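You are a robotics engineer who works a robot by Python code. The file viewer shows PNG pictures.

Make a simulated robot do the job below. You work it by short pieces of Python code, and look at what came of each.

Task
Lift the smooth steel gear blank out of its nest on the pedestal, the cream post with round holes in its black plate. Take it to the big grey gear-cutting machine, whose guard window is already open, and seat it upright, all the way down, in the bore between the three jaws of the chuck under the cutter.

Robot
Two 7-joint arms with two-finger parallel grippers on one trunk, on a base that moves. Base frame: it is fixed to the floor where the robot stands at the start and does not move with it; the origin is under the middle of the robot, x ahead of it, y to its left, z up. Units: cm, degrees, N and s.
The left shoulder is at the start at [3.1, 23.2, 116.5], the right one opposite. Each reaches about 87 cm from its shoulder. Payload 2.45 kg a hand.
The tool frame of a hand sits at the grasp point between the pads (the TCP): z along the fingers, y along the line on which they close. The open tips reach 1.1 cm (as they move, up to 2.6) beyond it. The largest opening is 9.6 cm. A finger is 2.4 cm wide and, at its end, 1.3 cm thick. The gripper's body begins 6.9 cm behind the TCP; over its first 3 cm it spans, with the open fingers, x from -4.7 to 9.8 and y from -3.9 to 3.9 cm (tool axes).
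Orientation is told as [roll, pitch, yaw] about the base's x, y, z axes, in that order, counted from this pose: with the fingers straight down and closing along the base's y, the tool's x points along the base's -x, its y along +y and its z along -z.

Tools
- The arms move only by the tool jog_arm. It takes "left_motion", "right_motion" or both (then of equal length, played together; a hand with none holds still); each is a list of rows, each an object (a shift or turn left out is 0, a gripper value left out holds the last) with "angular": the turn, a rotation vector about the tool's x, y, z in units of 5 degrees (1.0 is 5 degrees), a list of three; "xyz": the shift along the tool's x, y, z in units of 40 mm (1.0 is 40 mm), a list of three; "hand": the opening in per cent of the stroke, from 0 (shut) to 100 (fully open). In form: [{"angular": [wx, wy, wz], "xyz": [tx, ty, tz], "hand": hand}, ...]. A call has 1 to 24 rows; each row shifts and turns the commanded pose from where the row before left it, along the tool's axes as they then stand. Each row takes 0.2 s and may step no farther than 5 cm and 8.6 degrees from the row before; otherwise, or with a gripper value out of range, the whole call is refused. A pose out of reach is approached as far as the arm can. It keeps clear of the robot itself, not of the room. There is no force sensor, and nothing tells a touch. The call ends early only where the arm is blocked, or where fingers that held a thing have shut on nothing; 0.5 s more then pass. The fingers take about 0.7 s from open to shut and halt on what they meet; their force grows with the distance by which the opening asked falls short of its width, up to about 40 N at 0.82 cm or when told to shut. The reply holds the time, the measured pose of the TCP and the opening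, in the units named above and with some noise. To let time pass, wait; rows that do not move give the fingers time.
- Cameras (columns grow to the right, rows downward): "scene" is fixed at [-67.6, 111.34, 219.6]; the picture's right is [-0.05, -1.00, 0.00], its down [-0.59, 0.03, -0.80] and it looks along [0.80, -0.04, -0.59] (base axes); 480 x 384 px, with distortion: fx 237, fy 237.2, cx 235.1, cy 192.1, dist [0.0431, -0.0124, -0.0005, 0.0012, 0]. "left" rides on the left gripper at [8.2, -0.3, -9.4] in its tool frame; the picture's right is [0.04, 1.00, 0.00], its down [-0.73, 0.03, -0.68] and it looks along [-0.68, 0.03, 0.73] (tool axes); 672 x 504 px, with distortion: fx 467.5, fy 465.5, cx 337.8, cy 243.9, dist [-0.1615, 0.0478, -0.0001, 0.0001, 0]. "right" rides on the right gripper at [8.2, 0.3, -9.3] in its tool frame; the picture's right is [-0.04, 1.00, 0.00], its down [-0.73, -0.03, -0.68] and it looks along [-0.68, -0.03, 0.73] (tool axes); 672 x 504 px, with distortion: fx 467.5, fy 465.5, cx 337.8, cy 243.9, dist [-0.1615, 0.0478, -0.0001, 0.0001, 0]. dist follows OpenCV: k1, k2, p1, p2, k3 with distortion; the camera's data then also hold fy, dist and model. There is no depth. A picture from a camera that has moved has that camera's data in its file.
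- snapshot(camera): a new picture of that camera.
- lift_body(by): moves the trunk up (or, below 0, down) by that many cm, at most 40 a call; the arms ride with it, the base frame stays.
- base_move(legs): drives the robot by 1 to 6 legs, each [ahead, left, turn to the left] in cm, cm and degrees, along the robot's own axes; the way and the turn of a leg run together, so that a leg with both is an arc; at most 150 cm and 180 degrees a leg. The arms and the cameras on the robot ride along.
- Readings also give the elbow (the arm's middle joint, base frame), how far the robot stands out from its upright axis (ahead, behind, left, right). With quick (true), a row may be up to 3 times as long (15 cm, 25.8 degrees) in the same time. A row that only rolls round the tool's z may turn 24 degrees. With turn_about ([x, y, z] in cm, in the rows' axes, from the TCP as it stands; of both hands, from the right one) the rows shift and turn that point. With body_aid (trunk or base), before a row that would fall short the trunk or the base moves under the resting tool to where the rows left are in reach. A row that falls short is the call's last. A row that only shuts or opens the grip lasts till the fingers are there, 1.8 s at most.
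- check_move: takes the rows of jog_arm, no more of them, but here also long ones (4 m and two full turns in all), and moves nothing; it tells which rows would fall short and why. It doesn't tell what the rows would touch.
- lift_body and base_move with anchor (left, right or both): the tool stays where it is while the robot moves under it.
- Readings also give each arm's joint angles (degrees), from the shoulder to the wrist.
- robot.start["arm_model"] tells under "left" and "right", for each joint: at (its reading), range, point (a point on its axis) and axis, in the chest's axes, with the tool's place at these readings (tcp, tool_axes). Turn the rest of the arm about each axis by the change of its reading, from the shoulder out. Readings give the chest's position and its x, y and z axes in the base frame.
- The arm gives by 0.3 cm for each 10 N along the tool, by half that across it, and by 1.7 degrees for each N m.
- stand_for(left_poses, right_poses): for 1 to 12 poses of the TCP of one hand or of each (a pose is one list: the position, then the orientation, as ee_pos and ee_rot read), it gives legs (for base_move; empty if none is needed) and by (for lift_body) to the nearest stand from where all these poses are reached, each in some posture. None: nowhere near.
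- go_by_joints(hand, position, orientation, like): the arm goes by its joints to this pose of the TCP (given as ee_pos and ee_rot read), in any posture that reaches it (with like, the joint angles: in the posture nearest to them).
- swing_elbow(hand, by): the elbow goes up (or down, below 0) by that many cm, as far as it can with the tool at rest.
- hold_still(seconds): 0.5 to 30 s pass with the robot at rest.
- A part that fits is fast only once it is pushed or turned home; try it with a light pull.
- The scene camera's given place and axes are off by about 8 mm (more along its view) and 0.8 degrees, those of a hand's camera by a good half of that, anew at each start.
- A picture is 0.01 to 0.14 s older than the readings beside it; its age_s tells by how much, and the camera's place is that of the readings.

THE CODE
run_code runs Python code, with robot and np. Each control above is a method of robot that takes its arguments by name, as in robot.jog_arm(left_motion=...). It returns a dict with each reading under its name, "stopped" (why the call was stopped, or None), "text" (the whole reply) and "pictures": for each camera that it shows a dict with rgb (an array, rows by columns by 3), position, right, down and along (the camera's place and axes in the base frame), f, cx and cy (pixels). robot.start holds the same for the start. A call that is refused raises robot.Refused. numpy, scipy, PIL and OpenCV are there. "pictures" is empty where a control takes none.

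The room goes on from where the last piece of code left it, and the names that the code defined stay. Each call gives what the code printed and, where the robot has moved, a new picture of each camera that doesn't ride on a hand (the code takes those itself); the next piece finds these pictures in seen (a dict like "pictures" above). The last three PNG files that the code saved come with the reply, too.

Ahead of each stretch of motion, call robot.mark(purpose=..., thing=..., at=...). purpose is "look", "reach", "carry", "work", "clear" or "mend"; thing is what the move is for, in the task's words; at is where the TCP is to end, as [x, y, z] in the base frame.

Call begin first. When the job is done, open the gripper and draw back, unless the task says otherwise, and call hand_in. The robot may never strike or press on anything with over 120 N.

Request:
begin()

```text
The code runs in /workdir/runs/start0.
clock: 0.0
left_ee_pos: [41.85, 35.92, 111.89]
left_ee_rot: [0.0, 0.0, 0.0]
left_width: 9.6
left_joint angles: [96.9, 66.6, -66.2, 108.7, -79.1, 115.3, -135.1]
left_elbow: [19.11, 53.67, 119.09]
right_ee_pos: [45.07, -3.53, 111.3]
right_ee_rot: [-0.1, 0.1, -0.1]
right_width: 9.59
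right_joint angles: [94.3, 18.3, -64.8, 96.6, -85.6, 115.2, -100.4]
right_elbow: [36.46, -31.54, 118.69]
trunk travel left (down, up): [-33.3, 23.4]
robot x, y, heading: [0.08, -0.39, 0.1]
stands out: [49.8, 27.5, 61.4, 38.3]
chest position: [1.65, 0.27, 116.47]
chest axes: [[0.9985, -0.0001, -0.0553], [0.0, 1.0, -0.0021], [0.0553, 0.0021, 0.9985]]
at 0 s; pictures: scene
```

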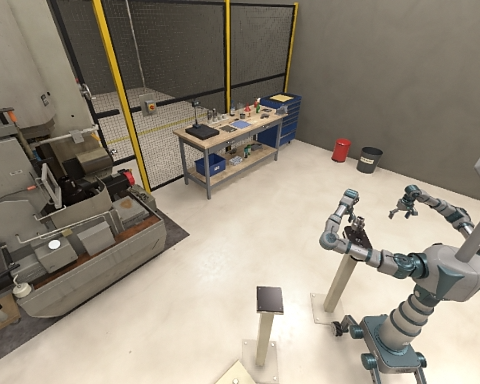

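```python
from PIL import Image
import cv2, json
print(robot.start.keys())
print(robot.start['text'])
print(robot.start['arm_model'])
def save(p,name,s=1):
    im=Image.fromarray(p['rgb'])
    if s!=1: im=im.resize((int(im.width*s),int(im.height*s)),Image.LANCZOS)
    im.save(name)
P={}
for c in ['scene','left','right']:
    r=robot.snapshot(camera=c)
    P[c]=r['pictures'][c]
    print({k:v for k,v in P[c].items() if k!='rgb'})
save(P['scene'],'scene.png',3)
save(P['left'],'left.png',1.5)
save(P['right'],'right.png',1.5)
```

```text
dict_keys(['stopped', 'text', 'clock', 'left_ee_pos', 'left_ee_rot', 'left_width', 'left_joint angles', 'left_elbow', 'right_ee_pos', 'right_ee_rot', 'right_width', 'right_joint angles', 'right_elbow', 'trunk travel left (down, up)', 'robot x, y, heading', 'stands out', 'chest position', 'chest axes', 'pictures', 'arm_model'])
clock: 0.0
left_ee_pos: [41.85, 35.92, 111.89]
left_ee_rot: [0.0, 0.0, 0.0]
left_width: 9.6
left_joint angles: [96.9, 66.6, -66.2, 108.7, -79.1, 115.3, -135.1]
left_elbow: [19.11, 53.67, 119.09]
right_ee_pos: [45.07, -3.53, 111.3]
right_ee_rot: [-0.1, 0.1, -0.1]
right_width: 9.59
right_joint angles: [94.3, 18.3, -64.8, 96.6, -85.6, 115.2, -100.4]
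right_elbow: [36.46, -31.54, 118.69]
trunk travel left (down, up): [-33.3, 23.4]
robot x, y, heading: [0.08, -0.39, 0.1]
stands out: [49.8, 27.5, 61.4, 38.3]
chest position: [1.65, 0.27, 116.47]
chest axes: [[0.9985, -0.0001, -0.0553], [0.0, 1.0, -0.0021], [0.0553, 0.0021, 0.9985]]
{'left': {'at': [96.91, 66.57, -66.16, 108.72, -79.09, 115.28, -135.08], 'range': [[-66.0, 170.0], [-23.0, 147.0], [-147.0, 147.0], [2.0, 144.0], [-164.0, 164.0], [-115.0, 115.0], [-172.0, 172.0]], 'point': [[1.52, 15.9, 0.14], [1.52, 23.0, 0.16], [5.58, 32.44, 0.68], [17.44, 53.38, 3.45], [25.57, 49.18, 8.77], [38.81, 35.4, 18.71], [39.13, 35.42, 13.22]], 'axis': [[0.0001, -1.0, -0.0021], [-0.1243, -0.0021, 0.9922], [-0.3944, -0.9175, -0.0513], [0.4818, -0.1589, -0.8618], [-0.6145, 0.6398, -0.4615], [0.7045, 0.7083, 0.0437], [-0.0584, -0.0036, 0.9983]], 'slides': [False, False, False, False, False, False, False], 'tcp': [40.01, 35.47, -1.91], 'tool_axes': [[-0.9983, -0.0003, -0.0584], [-0.0005, 1.0, 0.0035], [0.0584, 0.0036, -0.9983]]}, 'right': {'at': [94.31, 18.27, -64.82, 96.59, -85.6, 115.16, -100.43], 'range': [[-66.0, 170.0], [-23.0, 147.0], [-147.0, 147.0], [2.0, 144.0], [-164.0, 164.0], [-115.0, 115.0], [-172.0, 172.0]], 'point': [[1.53, -16.38, 0.07], [1.53, -23.48, 0.06], [11.27, -26.71, 0.83], [34.77, -31.63, 3.98], [39.13, -23.27, 8.79], [42.11, -4.12, 18.2], [42.44, -4.1, 12.71]], 'axis': [[0.0001, -1.0, -0.0021], [0.0792, 0.0021, -0.9969], [0.9466, -0.3135, 0.0746], [-0.2046, -0.4058, 0.8907], [0.1387, 0.8888, 0.4368], [-0.9818, 0.1811, -0.0568], [0.0583, 0.0031, -0.9983]], 'slides': [False, False, False, False, False, False, False], 'tcp': [43.32, -4.06, -2.42], 'tool_axes': [[-0.9983, 0.0001, -0.0583], [0.0, 1.0, 0.0031], [0.0583, 0.0031, -0.9983]]}}
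{'position': array([-67.6 , 111.34, 219.6 ]), 'right': array([-0.0533, -0.9986,  0.    ]), 'down': array([-0.5927,  0.0316, -0.8048]), 'along': array([ 0.8037, -0.0429, -0.5936]), 'f': 237.0, 'cx': 235.1, 'cy': 192.1, 'fy': 237.2, 'dist': array([ 0.0431, -0.0124, -0.0005,  0.0012,  0.    ]), 'model': 'radial', 'age_s': 0.028}
{'position': array([ 33.73,  35.43, 121.48]), 'right': array([-0.0407,  0.9992, -0.0021]), 'down': array([0.7349, 0.0314, 0.6775]), 'along': array([ 0.677 ,  0.026 , -0.7356]), 'f': 467.5, 'cx': 337.8, 'cy': 243.9, 'fy': 465.5, 'dist': array([-1.615e-01,  4.780e-02, -1.000e-04,  1.000e-04,  0.000e+00]), 'model': 'radial', 'age_s': 0.032}
{'position': array([ 36.82,  -3.16, 120.7 ]), 'right': array([ 0.0399,  0.9992, -0.0013]), 'down': array([ 0.733 , -0.0284,  0.6796]), 'along': array([ 0.679 , -0.0281, -0.7336]), 'f': 467.5, 'cx': 337.8, 'cy': 243.9, 'fy': 465.5, 'dist': array([-1.615e-01,  4.780e-02, -1.000e-04,  1.000e-04,  0.000e+00]), 'model': 'radial', 'age_s': 0.04}
at 0 s; pictures: scene.png, left.png, right.png
```

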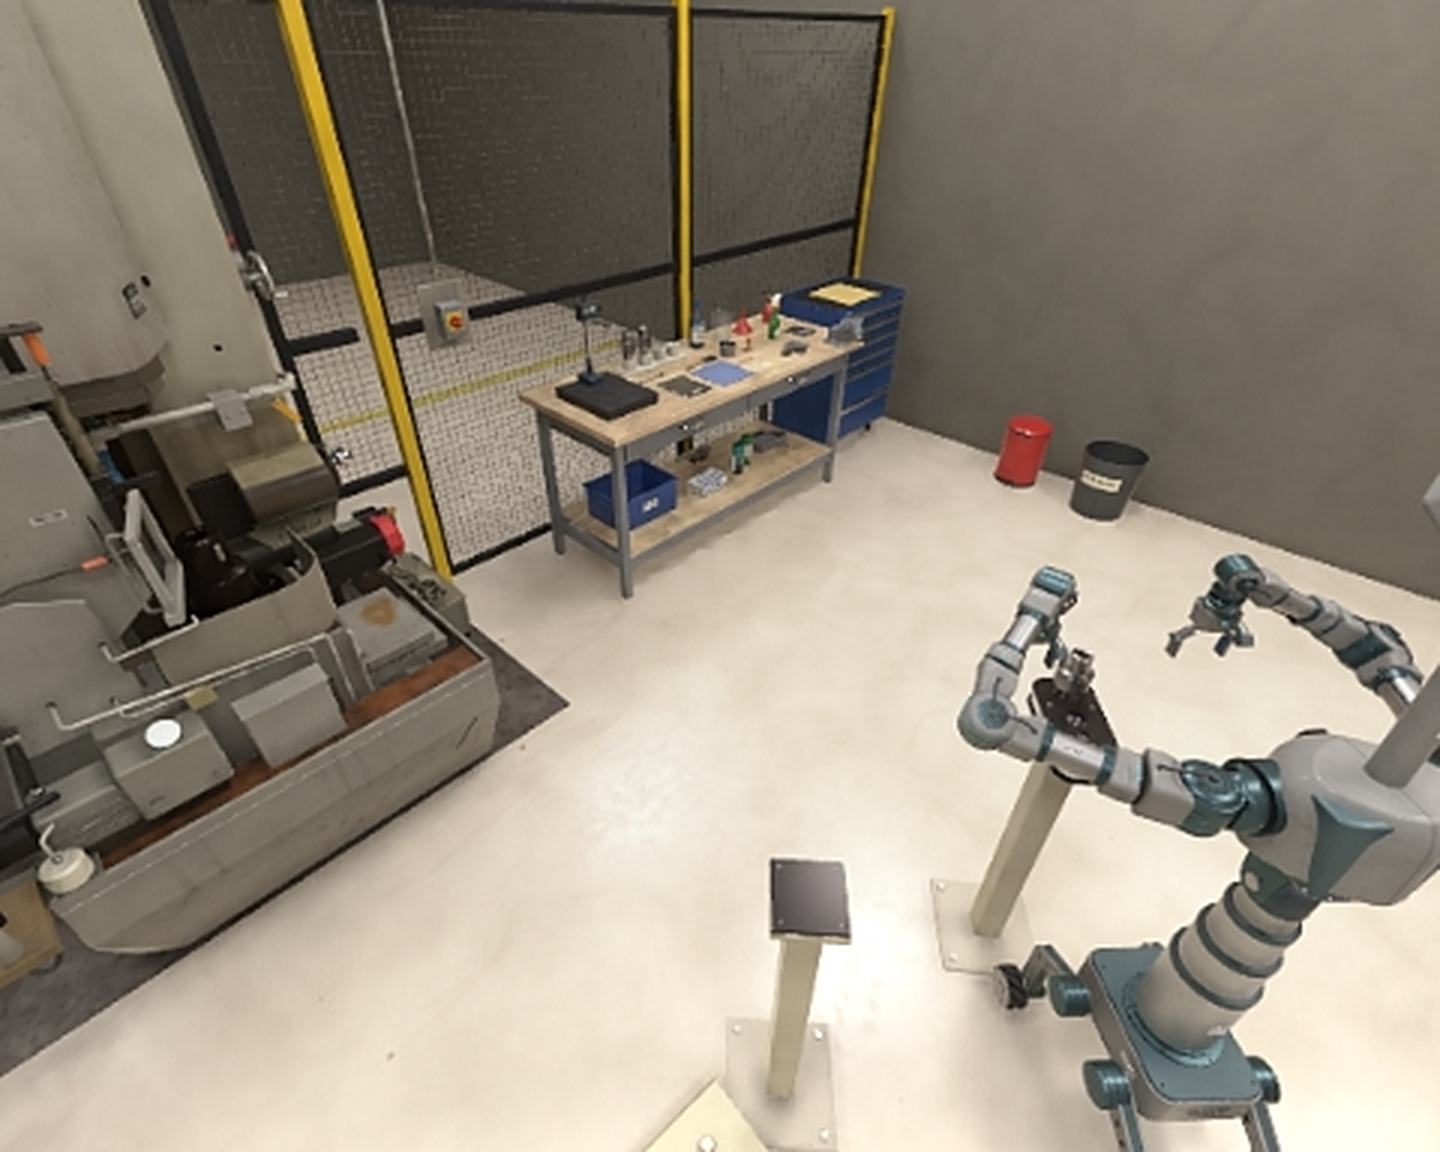

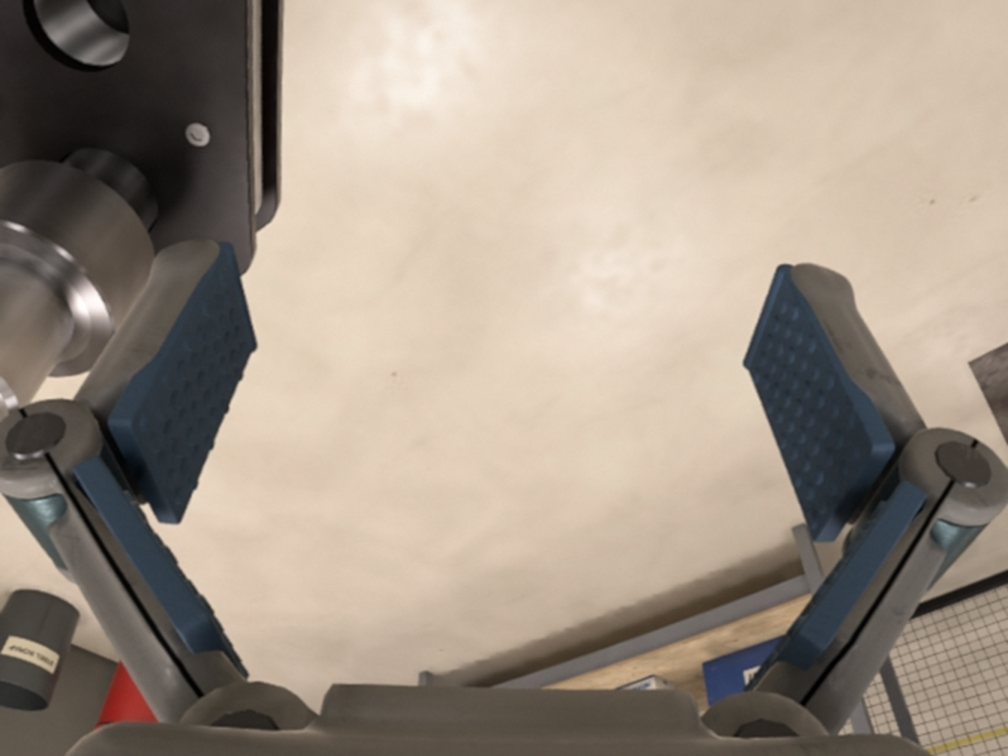

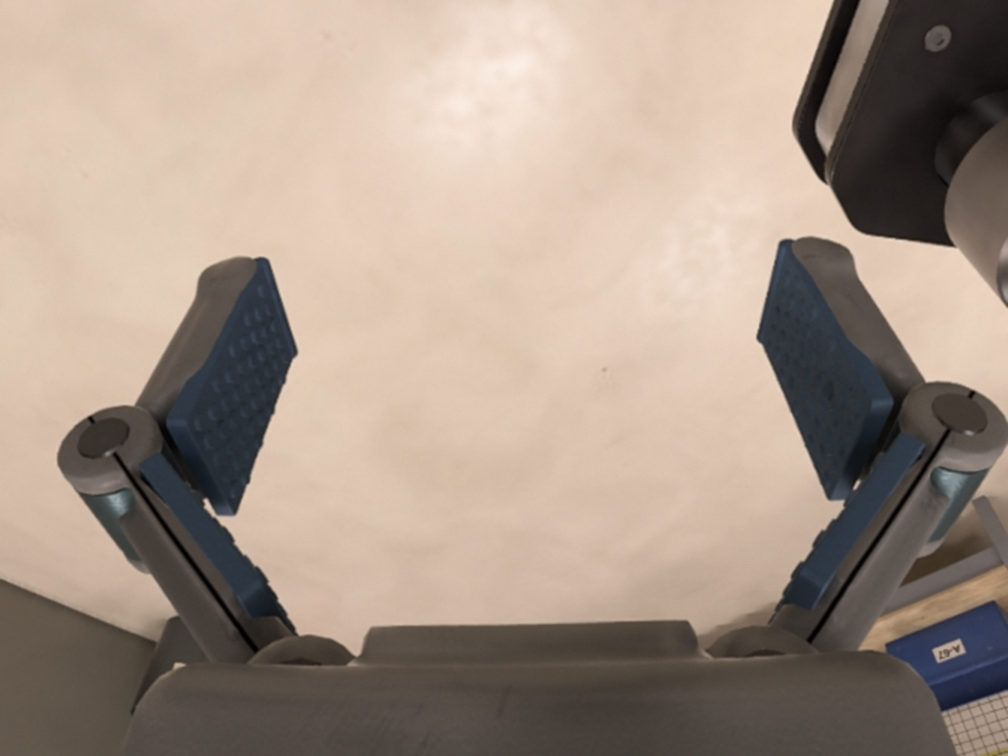

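```python
from scipy.spatial.transform import Rotation as Rot
def KK(p): return np.array([[p['f'],0,p['cx']],[0,p['fy'],p['cy']],[0,0,1.]])
def RC(p): return np.array([p['right'],p['down'],p['along']])
def ray(p,u,v):
    x=cv2.undistortPointsIter(np.array([[[u,v]]],float),KK(p),np.array(p['dist'],float),None,None,(3,100,1e-10))[0,0]
    d=RC(p).T@np.array([x[0],x[1],1]); return np.array(p['position'],float),d/np.linalg.norm(d)
def onz(p,u,v,z):
    o,d=ray(p,u,v); return o+d*(z-o[2])/d[2]
def proj(p,X):
    X=np.atleast_2d(X).astype(float)
    c=(X-p['position'])@RC(p).T
    uv,_=cv2.projectPoints(c,np.zeros(3),np.zeros(3),KK(p),np.array(p['dist'],float))
    return uv[:,0]
def tri(obs):
    A=np.zeros((3,3));b=np.zeros(3);rs=[]
    for p,u,v in obs:
        o,d=ray(p,u,v);M=np.eye(3)-np.outer(d,d);A+=M;b+=M@o;rs.append((o,M))
    X=np.linalg.solve(A,b); return X,[np.linalg.norm(M@(X-o)) for o,M in rs]
def crop(p,box,s,name,gam=1.0,grid=10):
    a=p['rgb'] if isinstance(p,dict) else p
    a=(255*(a/255.)**gam).astype(np.uint8)
    x0,y0,x1,y1=box
    im=np.array(Image.fromarray(a[y0:y1,x0:x1]).resize(((x1-x0)*s,(y1-y0)*s),Image.BICUBIC))
    if grid:
        for x in range(-(-x0//grid)*grid,x1,grid):
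            X=int((x-x0+.5)*s); cv2.line(im,(X,0),(X,8),(0,255,0),1); cv2.putText(im,str(x),(X-10,20),0,.35,(0,255,0),1)
        for y in range(-(-y0//grid)*grid,y1,grid):
            Y=int((y-y0+.5)*s); cv2.line(im,(0,Y),(8,Y),(0,255,0),1); cv2.putText(im,str(y),(10,Y+4),0,.35,(0,255,0),1)
    Image.fromarray(im).save(name); return im
ims=[robot.snapshot(camera='scene')['pictures']['scene']['rgb'].astype(float) for i in range(10)]
S0=dict(P['scene']); S0['rgb']=np.mean(ims,0).round().astype(np.uint8)
crop(S0,(0,90,160,270),7,'a.png',0.65)
crop(S0,(310,180,400,280),10,'b.png',0.8)
print(robot.snapshot(camera='scene')['text'])
for n,uv in dict(mat=(568,705),mat2=(0,1075),base1=(495,745),base2=(185,950),base3=(100,955),ped=(985,930),post2=(780,1095),tleg=(627,595),ylpost=(447,582),thing=(715,1080)).items():
    print(n,onz(S0,uv[0]/3,uv[1]/3,0).round(1))
```

```text
taken
mat [142.5 157.5   0. ]
mat2 [ 19.5 292.2   0. ]
base1 [122.9 183.8  -0. ]
base2 [ 49.7 261.4   0. ]
base3 [ 49.8 285.6   0. ]
ped [42.  19.3  0. ]
post2 [ 2.6 88.3  0. ]
tleg [216.  135.6   0. ]
ylpost [231.8 228.    0. ]
thing [  6.7 104.9   0. ]
at 0 s; pictures: a.png, b.png
```

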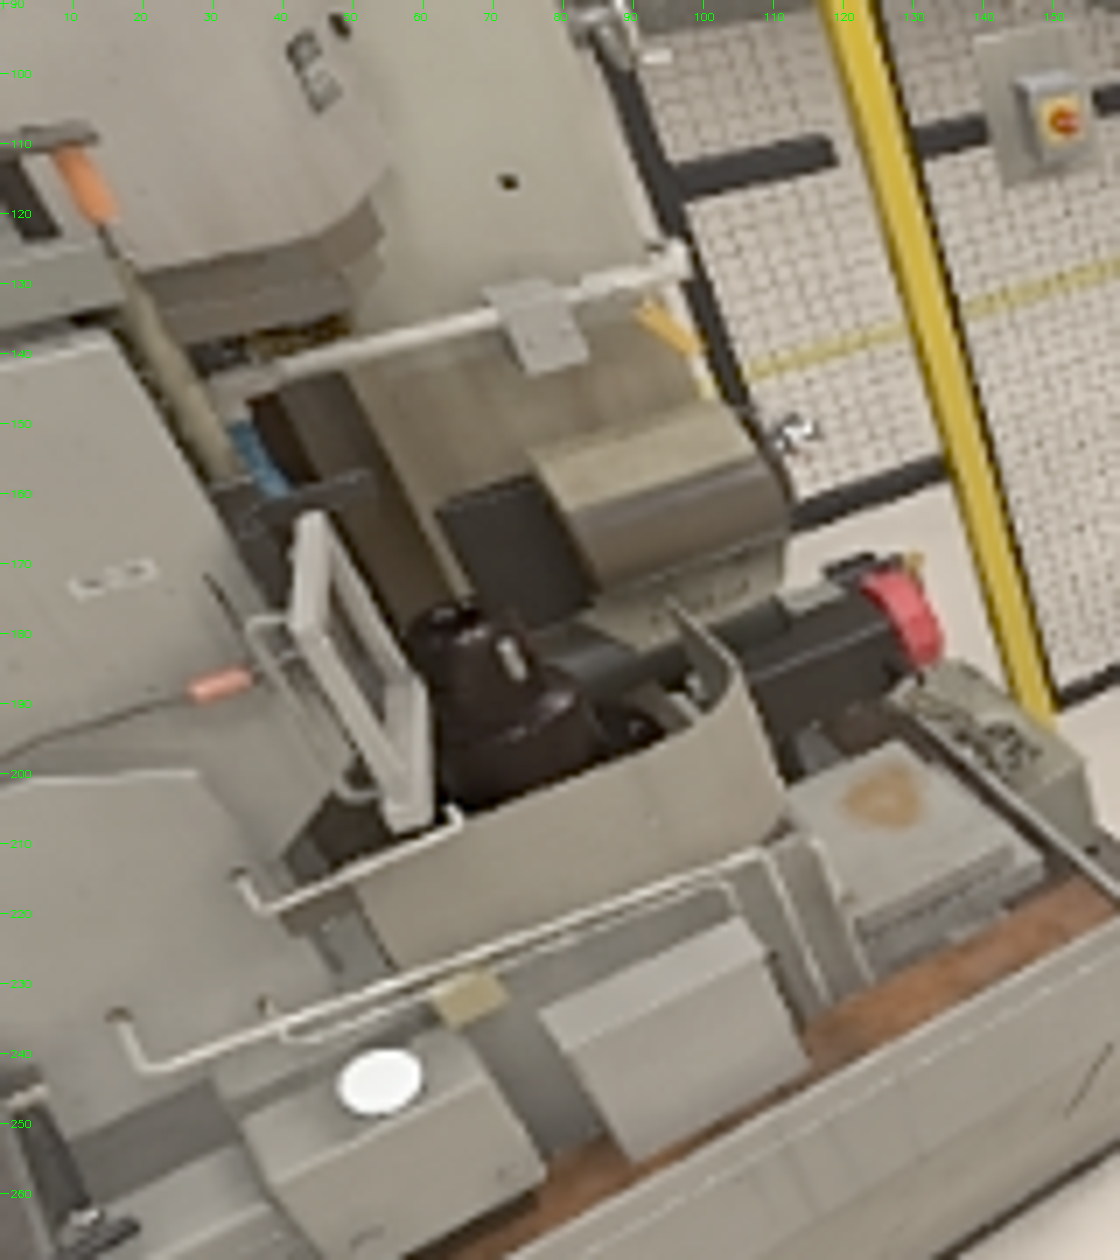

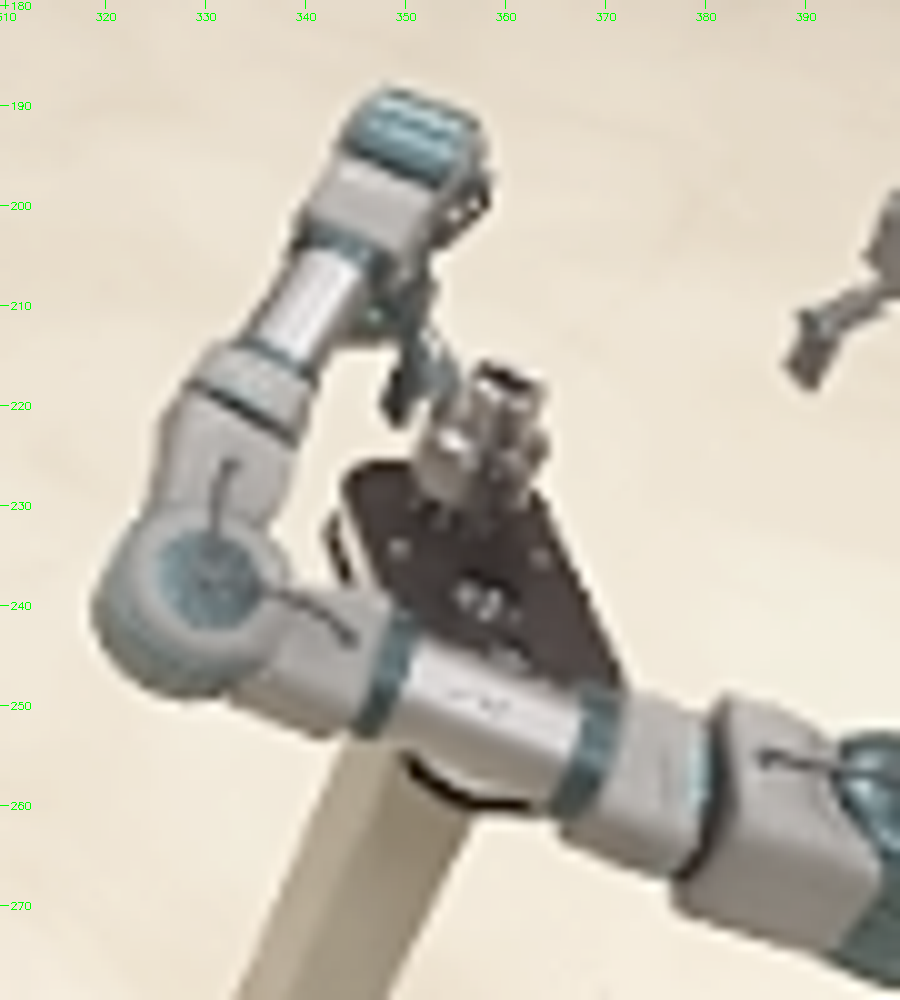

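```python
L0,R0=P['left'],P['right']
print(tri([(L0,198/1.5,134/1.5),(S0,349.5,234.2)]))
print(tri([(R0,937/1.5,38/1.5),(S0,363.5,235)]))
print(proj(S0,[[41.85,35.92,111.89],[45.07,-3.53,111.3]]))
crop(L0,(0,0,220,300),4,'a.png',0.7,20)
crop(R0,(500,0,672,240),4,'b.png',0.7,20)
crop(S0,(300,170,480,384),6,'c.png',0.8)
```

```text
(array([45.38667619, 24.44090379, 96.23634175]), [np.float64(0.6665399613448894), np.float64(0.6665399613448966)])
(array([45.75087578, 13.84825892, 93.63442011]), [np.float64(0.8145747495256692), np.float64(0.8145747495256703)])
[[342.33450689 222.07124396]
 [399.57755372 217.38913367]]
at 0 s; pictures: a.png, b.png, c.png
```

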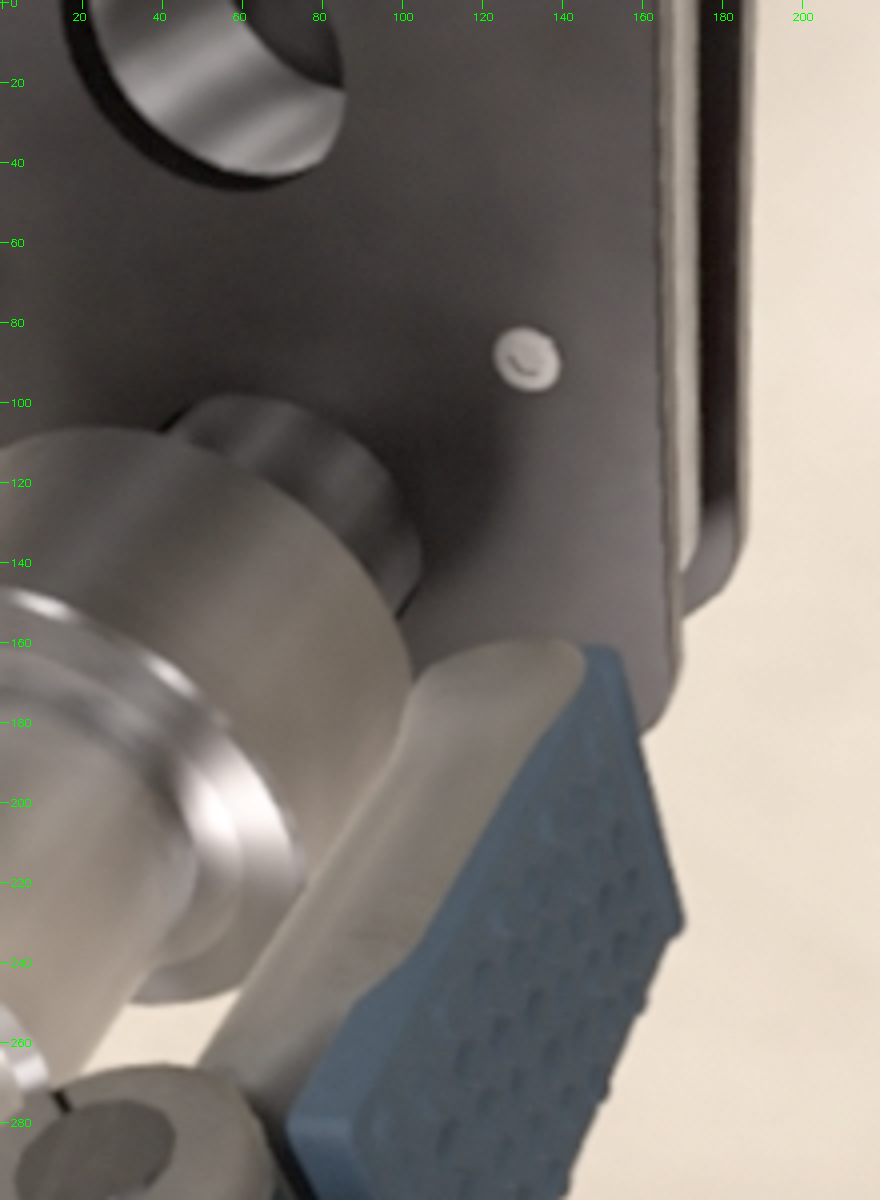

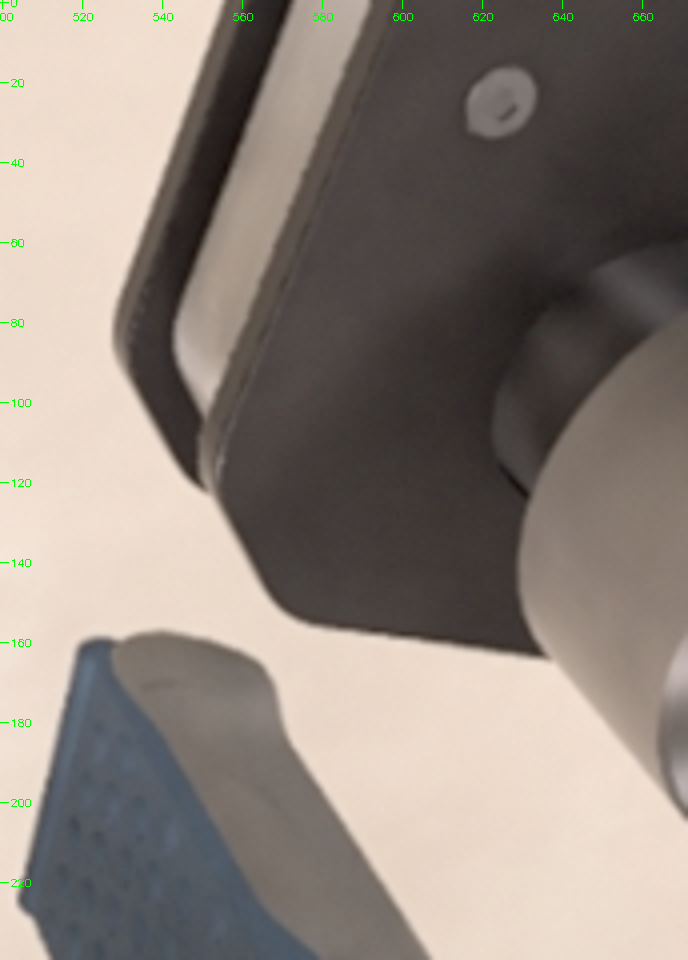

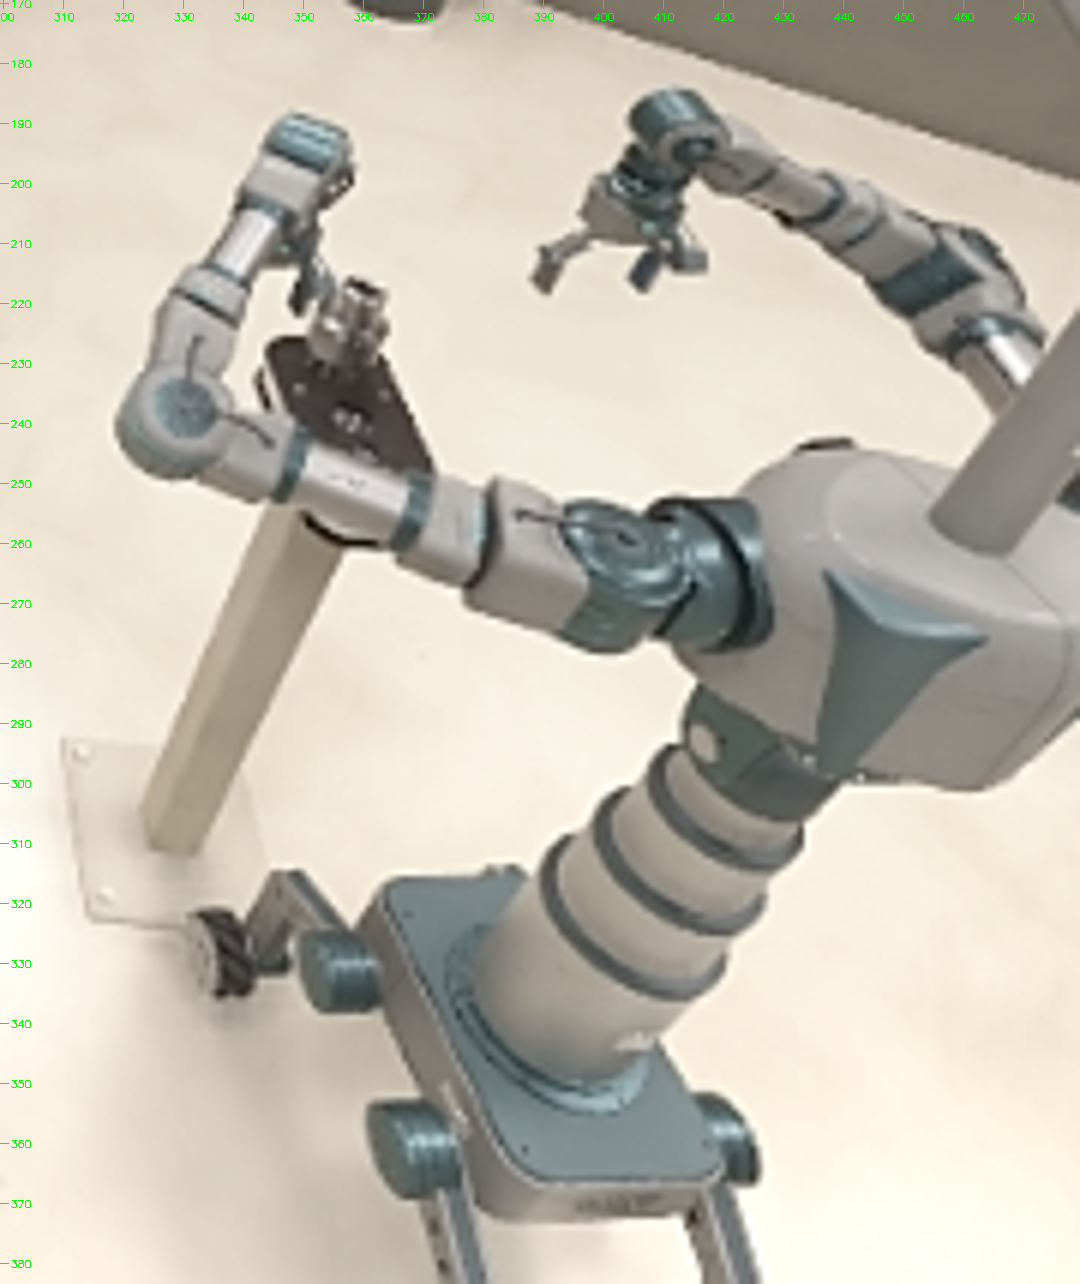

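```python
h=np.radians(43); nM=np.array([np.cos(h),np.sin(h),0]); lM=np.array([-np.sin(h),np.cos(h),0])
print('front',np.array([122.9,183.8,0])@nM,np.array([49.7,261.4,0])@nM, np.array([122.9,183.8,0])@lM,np.array([49.7,261.4,0])@lM)
for z in [80,90,100,110,120]:
    X=onz(S0,64,177,z); print(z,X.round(1),X@nM,X@lM, proj(S0,[X+[0,0,k] for k in (10,20,30,40)]).round(0).tolist())
def onn(p,u,v,n):
    o,d=ray(p,u,v); X=o+d*(n-o@nM)/(d@nM); return np.array([X@nM,X@lM,X[2]]).round(1)
print('tray top',onn(S0,490/3,660/3,212),onn(S0,105/3,872/3,212))
for n in (230,240,250,260): print('guard',onn(S0,104,187,n),onn(S0,50,212,n),onn(S0,110,208,n),'window',onn(S0,58,208,n),onn(S0,42,180,n))
crop(S0,(10,110,110,220),11,'a.png',0.5)
crop(S0,(0,0,200,384),4,'b.png',0.8,20)
```

```text
front 215.23466850848328 214.62265029080987 50.605211905922474 157.28053910814498
80 [158.1 282.1  80. ] 307.9747739230506 98.47347006799912 [[60.0, 169.0], [55.0, 160.0], [51.0, 151.0], [46.0, 142.0]]
90 [141.9 269.8  90. ] 287.81140811050415 100.55502738966851 [[59.0, 168.0], [55.0, 159.0], [50.0, 149.0], [44.0, 139.0]]
100 [125.7 257.6 100. ] 267.6480422979578 102.63658471133787 [[59.0, 167.0], [54.0, 157.0], [48.0, 147.0], [42.0, 135.0]]
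110 [109.6 245.4 110. ] 247.4846764854113 104.7181420330072 [[59.0, 167.0], [53.0, 156.0], [47.0, 144.0], [40.0, 131.0]]
120 [ 93.4 233.1 120. ] 227.3213106728649 106.79969935467653 [[58.0, 166.0], [52.0, 153.0], [45.0, 140.0], [37.0, 126.0]]
tray top [212.   46.   44.2] [212.  158.8  46.3]
guard [230.   83.4  97.6] [230.  125.3  94.8] [230.   85.4  74.5] window [230.  119.6  95.5] [230.  119.4 122. ]
guard [240.   81.3  91.6] [240.  125.2  88.7] [240.   83.3  67.4] window [240.  119.2  89.4] [240.  119.  117.2]
guard [250.   79.1  85.6] [250.  125.   82.6] [250.   81.2  60.3] window [250.  118.8  83.3] [250.  118.6 112.4]
guard [260.   76.9  79.6] [260.  124.9  76.4] [260.   79.2  53.1] window [260.  118.4  77.2] [260.  118.2 107.6]
at 0 s; pictures: a.png, b.png
```

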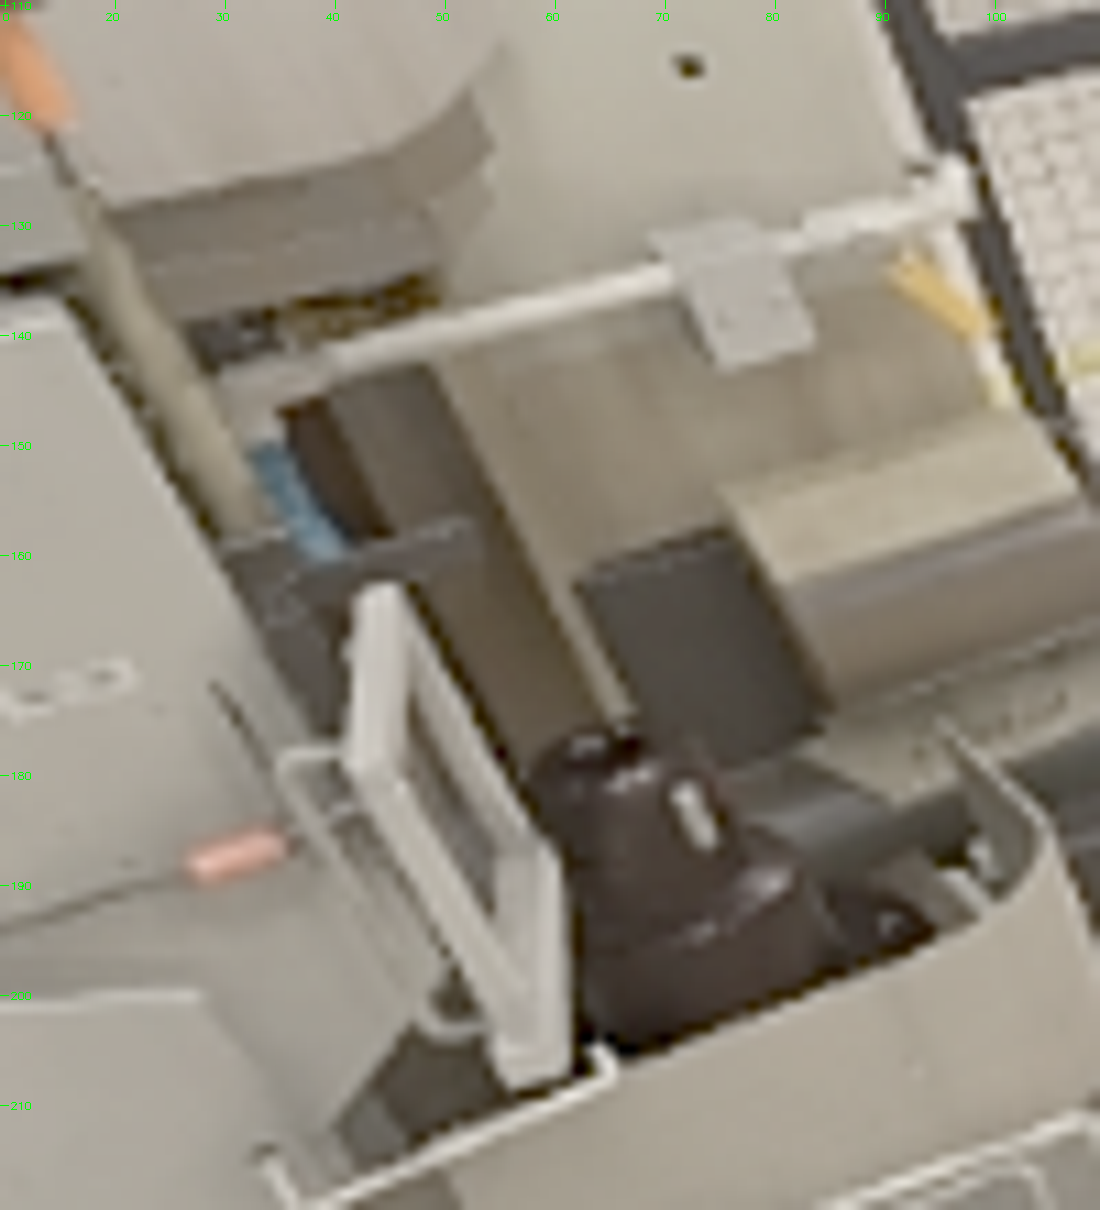

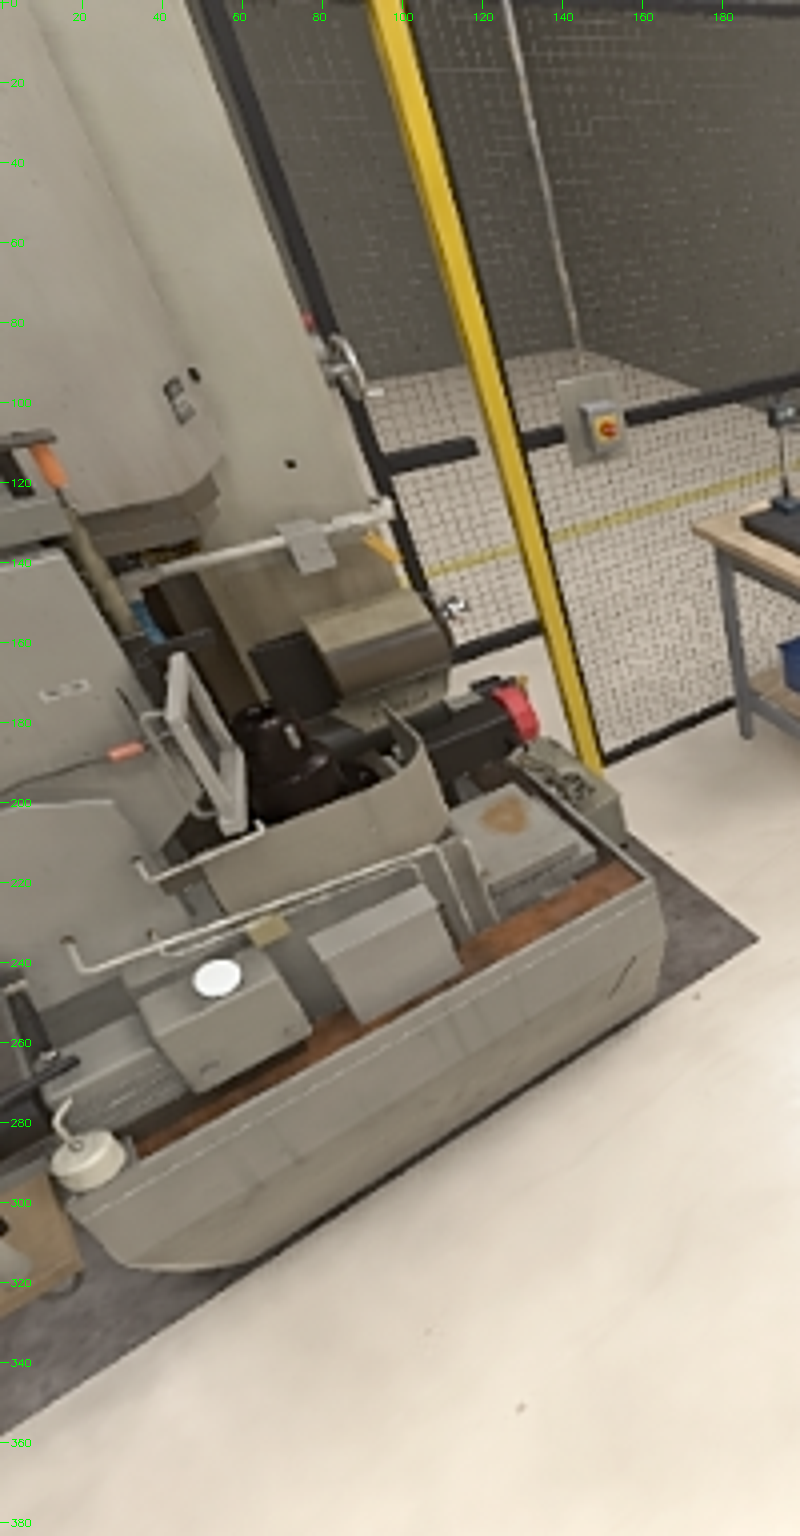

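```python
from scipy.optimize import least_squares
def pl(l,o=(0,0),s=4): return [((a)/s+o[0]-.5,(b)/s+o[1]-.5) for a,b in l]
Lb=pl([(0,448),(50,432),(100,427),(160,432),(220,455),(280,492),(340,550),(390,620),(412,675)])
Lt=pl([(0,587),(60,600),(130,635),(190,682),(240,740),(285,815),(305,875),(130,1000),(170,1005),(235,990)])
Ls=pl([(200,402),(240,394),(300,408),(360,450),(405,505),(422,560)])
Rb=pl([(688,310),(620,360),(560,430),(525,510),(518,570),(530,630)],(500,0))
Rt=pl([(688,637),(665,680),(658,740),(670,795)],(500,0))
Rs=pl([(688,238),(620,255),(550,300),(505,365),(492,420)],(500,0))
def res(x):
    c=x[:2];r=[]
    for p,pts,z,R in [(L0,Lb,x[2],x[5]),(R0,Rb,x[2],x[5]),(L0,Lt,x[3],x[5]),(R0,Rt,x[3],x[5]),(L0,Ls,x[4],x[6]),(R0,Rs,x[4],x[6])]:
        r+=[np.linalg.norm(onz(p,u,v,z)[:2]-c)-R for u,v in pts]
    return r
s=least_squares(res,[48,19,99,103,95,4,2]);print(s.x.round(2),np.abs(s.fun).max())
cB=s.x[:2]
for u,v in pl([(150,970),(80,1070),(45,1085)]):
    o,d=ray(L0,u,v); t=((cB-o[:2])@d[:2])/(d[:2]@d[:2]); X=o+t*d; print(X.round(2),np.linalg.norm(X[:2]-cB))
for u,v in [(359.5,217),(357.5,222)]:
    o,d=ray(S0,u,v); t=((cB-o[:2])@d[:2])/(d[:2]@d[:2]); X=o+t*d; print(X.round(2),np.linalg.norm(X[:2]-cB))

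AM=robot.start['arm_model']
R00=np.diag([-1.,1,-1])
def rpy2R(r): return Rot.from_euler('xyz',r,degrees=True).as_matrix()@R00
def R2rpy(R): return Rot.from_matrix(R@R00).as_euler('xyz',degrees=True)
def fk(hand,q,st):
    m=AM[hand];R=np.eye(3);t=np.zeros(3);pts=[]
    for i in range(7):
        p=np.array(m['point'][i]);a=np.array(m['axis'][i]);a/=np.linalg.norm(a)
        pts.append(R@p+t)
        Ri=Rot.from_rotvec(a*np.radians(q[i]-m['at'][i])).as_matrix()
        t=R@(p-Ri@p)+t;R=R@Ri
    C=np.array(st['chest axes']).T;c=np.array(st['chest position'])
    return C@(R@np.array(m['tcp'])+t)+c, C@R@np.array(m['tool_axes']).T, np.array(pts)@C.T+c
st=robot.start
print(fk('left',st['left_joint angles'],st))
def side(yaw,down):
    y,d=np.radians([yaw,down]); z=np.array([np.cos(y)*np.cos(d),np.sin(y)*np.cos(d),-np.sin(d)]); yy=np.array([np.sin(y),-np.cos(y),0])
    return np.array([np.cross(yy,z),yy,z]).T
print(R2rpy(side(-60,10)),R2rpy(side(0,10)))
for x in (80,85,90,95,100):
  for z in (105,115):
    print(x,z,robot.stand_for(left_poses=[[x,23,z]+list(R2rpy(side(0,10)))])['text'])
```

```text
[ 49.41  17.25  97.46 101.71  93.73   3.86   2.54] 0.10121218306148405
[ 51.1   19.04 103.24] 2.45649068710514
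[ 51.07  19.   105.27] 2.416554727332333
[ 50.91  18.8  105.72] 2.152750359411649
[ 50.8   19.03 107.39] 2.252415683967366
[ 50.76  18.98 102.7 ] 2.1994262273296257
(array([ 41.48652419,  35.76704149, 112.24906102]), array([[-1.00003435e+00, -8.81818384e-04,  2.09765108e-03],
       [-8.99402324e-04,  1.00000631e+00,  1.94739309e-03],
       [-2.09828723e-03,  1.87118650e-03, -1.00004148e+00]]), array([[  3.175462  ,  16.170142  , 116.492344  ],
       [  3.17656888,  23.270184  , 116.49740383],
       [  7.2543508 ,  32.71301108, 116.77122782],
       [ 19.24008074,  53.66363824, 118.83250492],
       [ 27.65988548,  49.48072501, 123.69604969],
       [ 41.44944341,  35.73117982, 132.90467187],
       [ 41.45981877,  35.74209057, 127.40515996]]))
[  0.  80. 120.] [  0.  80. 180.]
80 105 legs: [[7.5, 0.0, 0.0]]
by: 0.0
80 115 legs: [[7.5, 0.0, 0.0]]
by: 0.0
85 105 legs: [[7.5, 0.0, 0.0]]
by: -10.0
85 115 legs: [[7.5, 0.0, 0.0]]
by: -10.0
90 105 legs: [[7.5, -7.5, 0.0], [0.0, 0.0, -15.0]]
by: -10.0
90 115 legs: [[22.5, -15.0, 0.0]]
by: 0.0
95 105 legs: [[22.5, -15.0, 0.0]]
by: 0.0
95 115 legs: [[22.5, -15.0, 0.0]]
by: 0.0
100 105 legs: [[15.0, 0.0, 0.0], [0.0, 0.0, -30.0]]
by: 0.0
100 115 legs: [[15.0, 0.0, 0.0], [0.0, 0.0, -30.0]]
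by: 0.0
at 0 s; pictures: scene
```

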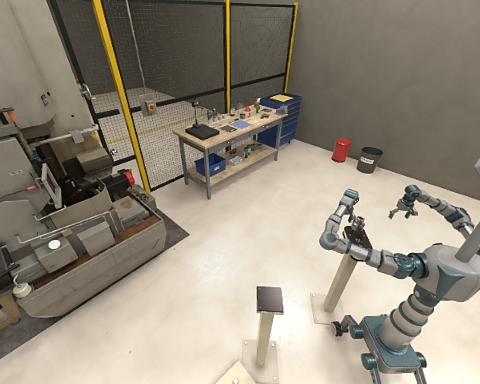

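```python
from scipy.spatial.transform import Slerp
from scipy.interpolate import CubicSpline
def pose(st,h): return np.array(st[h+'_ee_pos'],float),rpy2R(st[h+'_ee_rot'])
def rows_from(poses,hands=None):
    out=[]
    for k in range(1,len(poses)):
        p0,R0_=poses[k-1];p1,R1=poses[k]
        r={'xyz':(R0_.T@(p1-p0)/4).tolist(),'angular':(np.degrees(Rot.from_matrix(R0_.T@R1).as_rotvec())/5).tolist()}
        if hands is not None: r['hand']=hands if np.isscalar(hands) else hands[k-1]
        out.append(r)
    return out
def path(a,b,via=None,step=4.0,ang=8.0,n=None):
    p0,Ra=a;p1,Rb_=b;p1=np.array(p1,float)
    rv=Rot.from_matrix(Ra.T@Rb_).as_rotvec()
    c=(p0+p1)/2 if via is None else np.array(via,float)
    L=2*max(np.linalg.norm(c-p0),np.linalg.norm(p1-c))
    if n is None: n=max(1,int(np.ceil(max(L/step,np.degrees(np.linalg.norm(rv))/ang))))
    return [((1-t)**2*p0+2*t*(1-t)*c+t*t*p1,Ra@Rot.from_rotvec(rv*t).as_matrix()) for t in np.linspace(0,1,n+1)]
def ik(hand,p,R,q0,st,w=0.02):
    rg=np.array(AM[hand]['range']);q0=np.clip(q0,rg[:,0]+.01,rg[:,1]-.01)
    def f(q):
        pp,RR,_=fk(hand,q,st)
        return np.r_[pp-p,30*Rot.from_matrix(RR.T@R).as_rotvec(),w*(q-q0)]
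    s=least_squares(f,q0,bounds=(rg[:,0],rg[:,1]));return s.x,np.linalg.norm(s.fun[:6])
G=np.array([49.4,17.3,104.])
for yaw in (-30,-45,-60,-75):
    R=side(yaw,10);pre=G-R[:,2]*8+[0,0,2]
    ps=path(pose(st,'left'),(pre,R),via=[45,36,113])
    q=np.array(st['left_joint angles']);e=0
    for p_,R_ in ps[1:]:
        q,e_=ik('left',p_,R_,q,st,.005);e=max(e,e_)
    print(yaw,len(ps),q.round(0),e,fk('left',q,st)[2][3].round(0))
    print(robot.check_move(left_motion=rows_from(ps))['text'])
```

```text
-30 21 [ 141.   93. -147.  144. -164.   21.   69.] 3.07190658855018 [  5.  58. 115.]
left hand would fall short: row 19, 20 (row 19: joint 4, 5 at its end (1 is at the shoulder); short by 0.3 cm and 2.0 degrees; the last pose is in reach with the trunk moved by 10.0 cm; with body_aid the robot looks for a place from which the rows are in reach)
-45 20 [ 33.  92. -42. 136. -21.  -1. -77.] 0.1553193100371869 [  6.  58. 117.]
left hand would fall short: row 19 (row 19: the arm can't take that pose from this posture; short by 0.4 cm and 2.0 degrees; another posture of the arm reaches the last pose; with body_aid the robot looks for a place from which the rows are in reach)
-60 18 [ 67.  87. -74. 122. -15.  25. -85.] 0.0017028984337142442 [  8.  57. 115.]
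every row is in reach
-75 17 [ 67.  78. -70. 106. -17.  48. -85.] 0.0010479819248944502 [ 13.  56. 113.]
every row is in reach
at 0 s; pictures: scene
```

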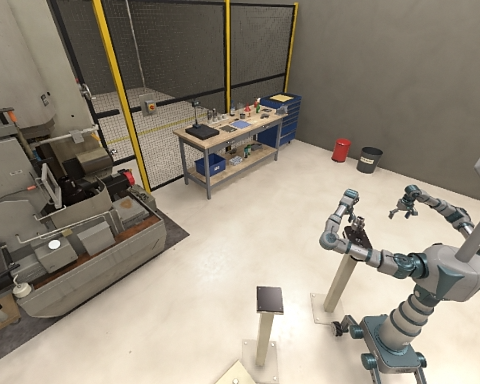

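```python
RG=side(-62,10);pre=G-RG[:,2]*7.5+[0,0,1.5]
ps=path(pose(st,'left'),(pre,RG),via=[43,32,111])
rows=rows_from(ps,100)
print(robot.check_move(left_motion=rows)['text'])
robot.mark(purpose='reach',thing='gear blank',at=G.tolist())
st=robot.jog_arm(left_motion=rows);print(st['text'])
def snap(c,n=4):
    ps=[robot.snapshot(camera=c)['pictures'][c] for i in range(n+1)][1:]
    p=dict(ps[-1]);p['rgb']=np.mean([q['rgb'] for q in ps],0).round().astype(np.uint8)
    for k in ('position','right','down','along'): p[k]=np.mean([q[k] for q in ps],0)
    return p
L1=snap('left');R1=snap('right');st1=st
print(pre,L1['position'])
save(L1,'left.png',2);save(R1,'right.png',1)
```

```text
every row is in reach
clock: 4.7
left_ee_pos: [45.71, 23.72, 107.11]
left_ee_rot: [-0.5, 80.3, 117.5]
left_width: 9.6
left_joint angles: [65.3, 85.4, -71.4, 120.9, -15.5, 26.4, -85.1]
left_elbow: [8.43, 57.28, 115.14]
right_ee_pos: [45.08, -3.51, 111.26]
right_ee_rot: [-0.1, 0.1, -0.1]
right_width: 9.59
right_joint angles: [94.1, 18.3, -64.9, 96.5, -85.8, 115.1, -100.6]
right_elbow: [36.46, -31.54, 118.69]
left joints allow a turn about the tool's z of: [90.0, -260.0]
trunk travel left (down, up): [-33.3, 23.4]
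robot x, y, heading: [0.08, -0.39, 0.1]
stands out: [51.7, 27.5, 64.4, 38.3]
chest position: [1.56, 0.21, 116.56]
chest axes: [[0.9985, -0.0001, -0.0539], [0.0, 1.0, -0.0022], [0.0539, 0.0022, 0.9985]]
[ 45.93245574  23.82150226 106.80236133] [ 42.45  30.65 117.02]
at 5 s; pictures: scene, left.png, right.png
```

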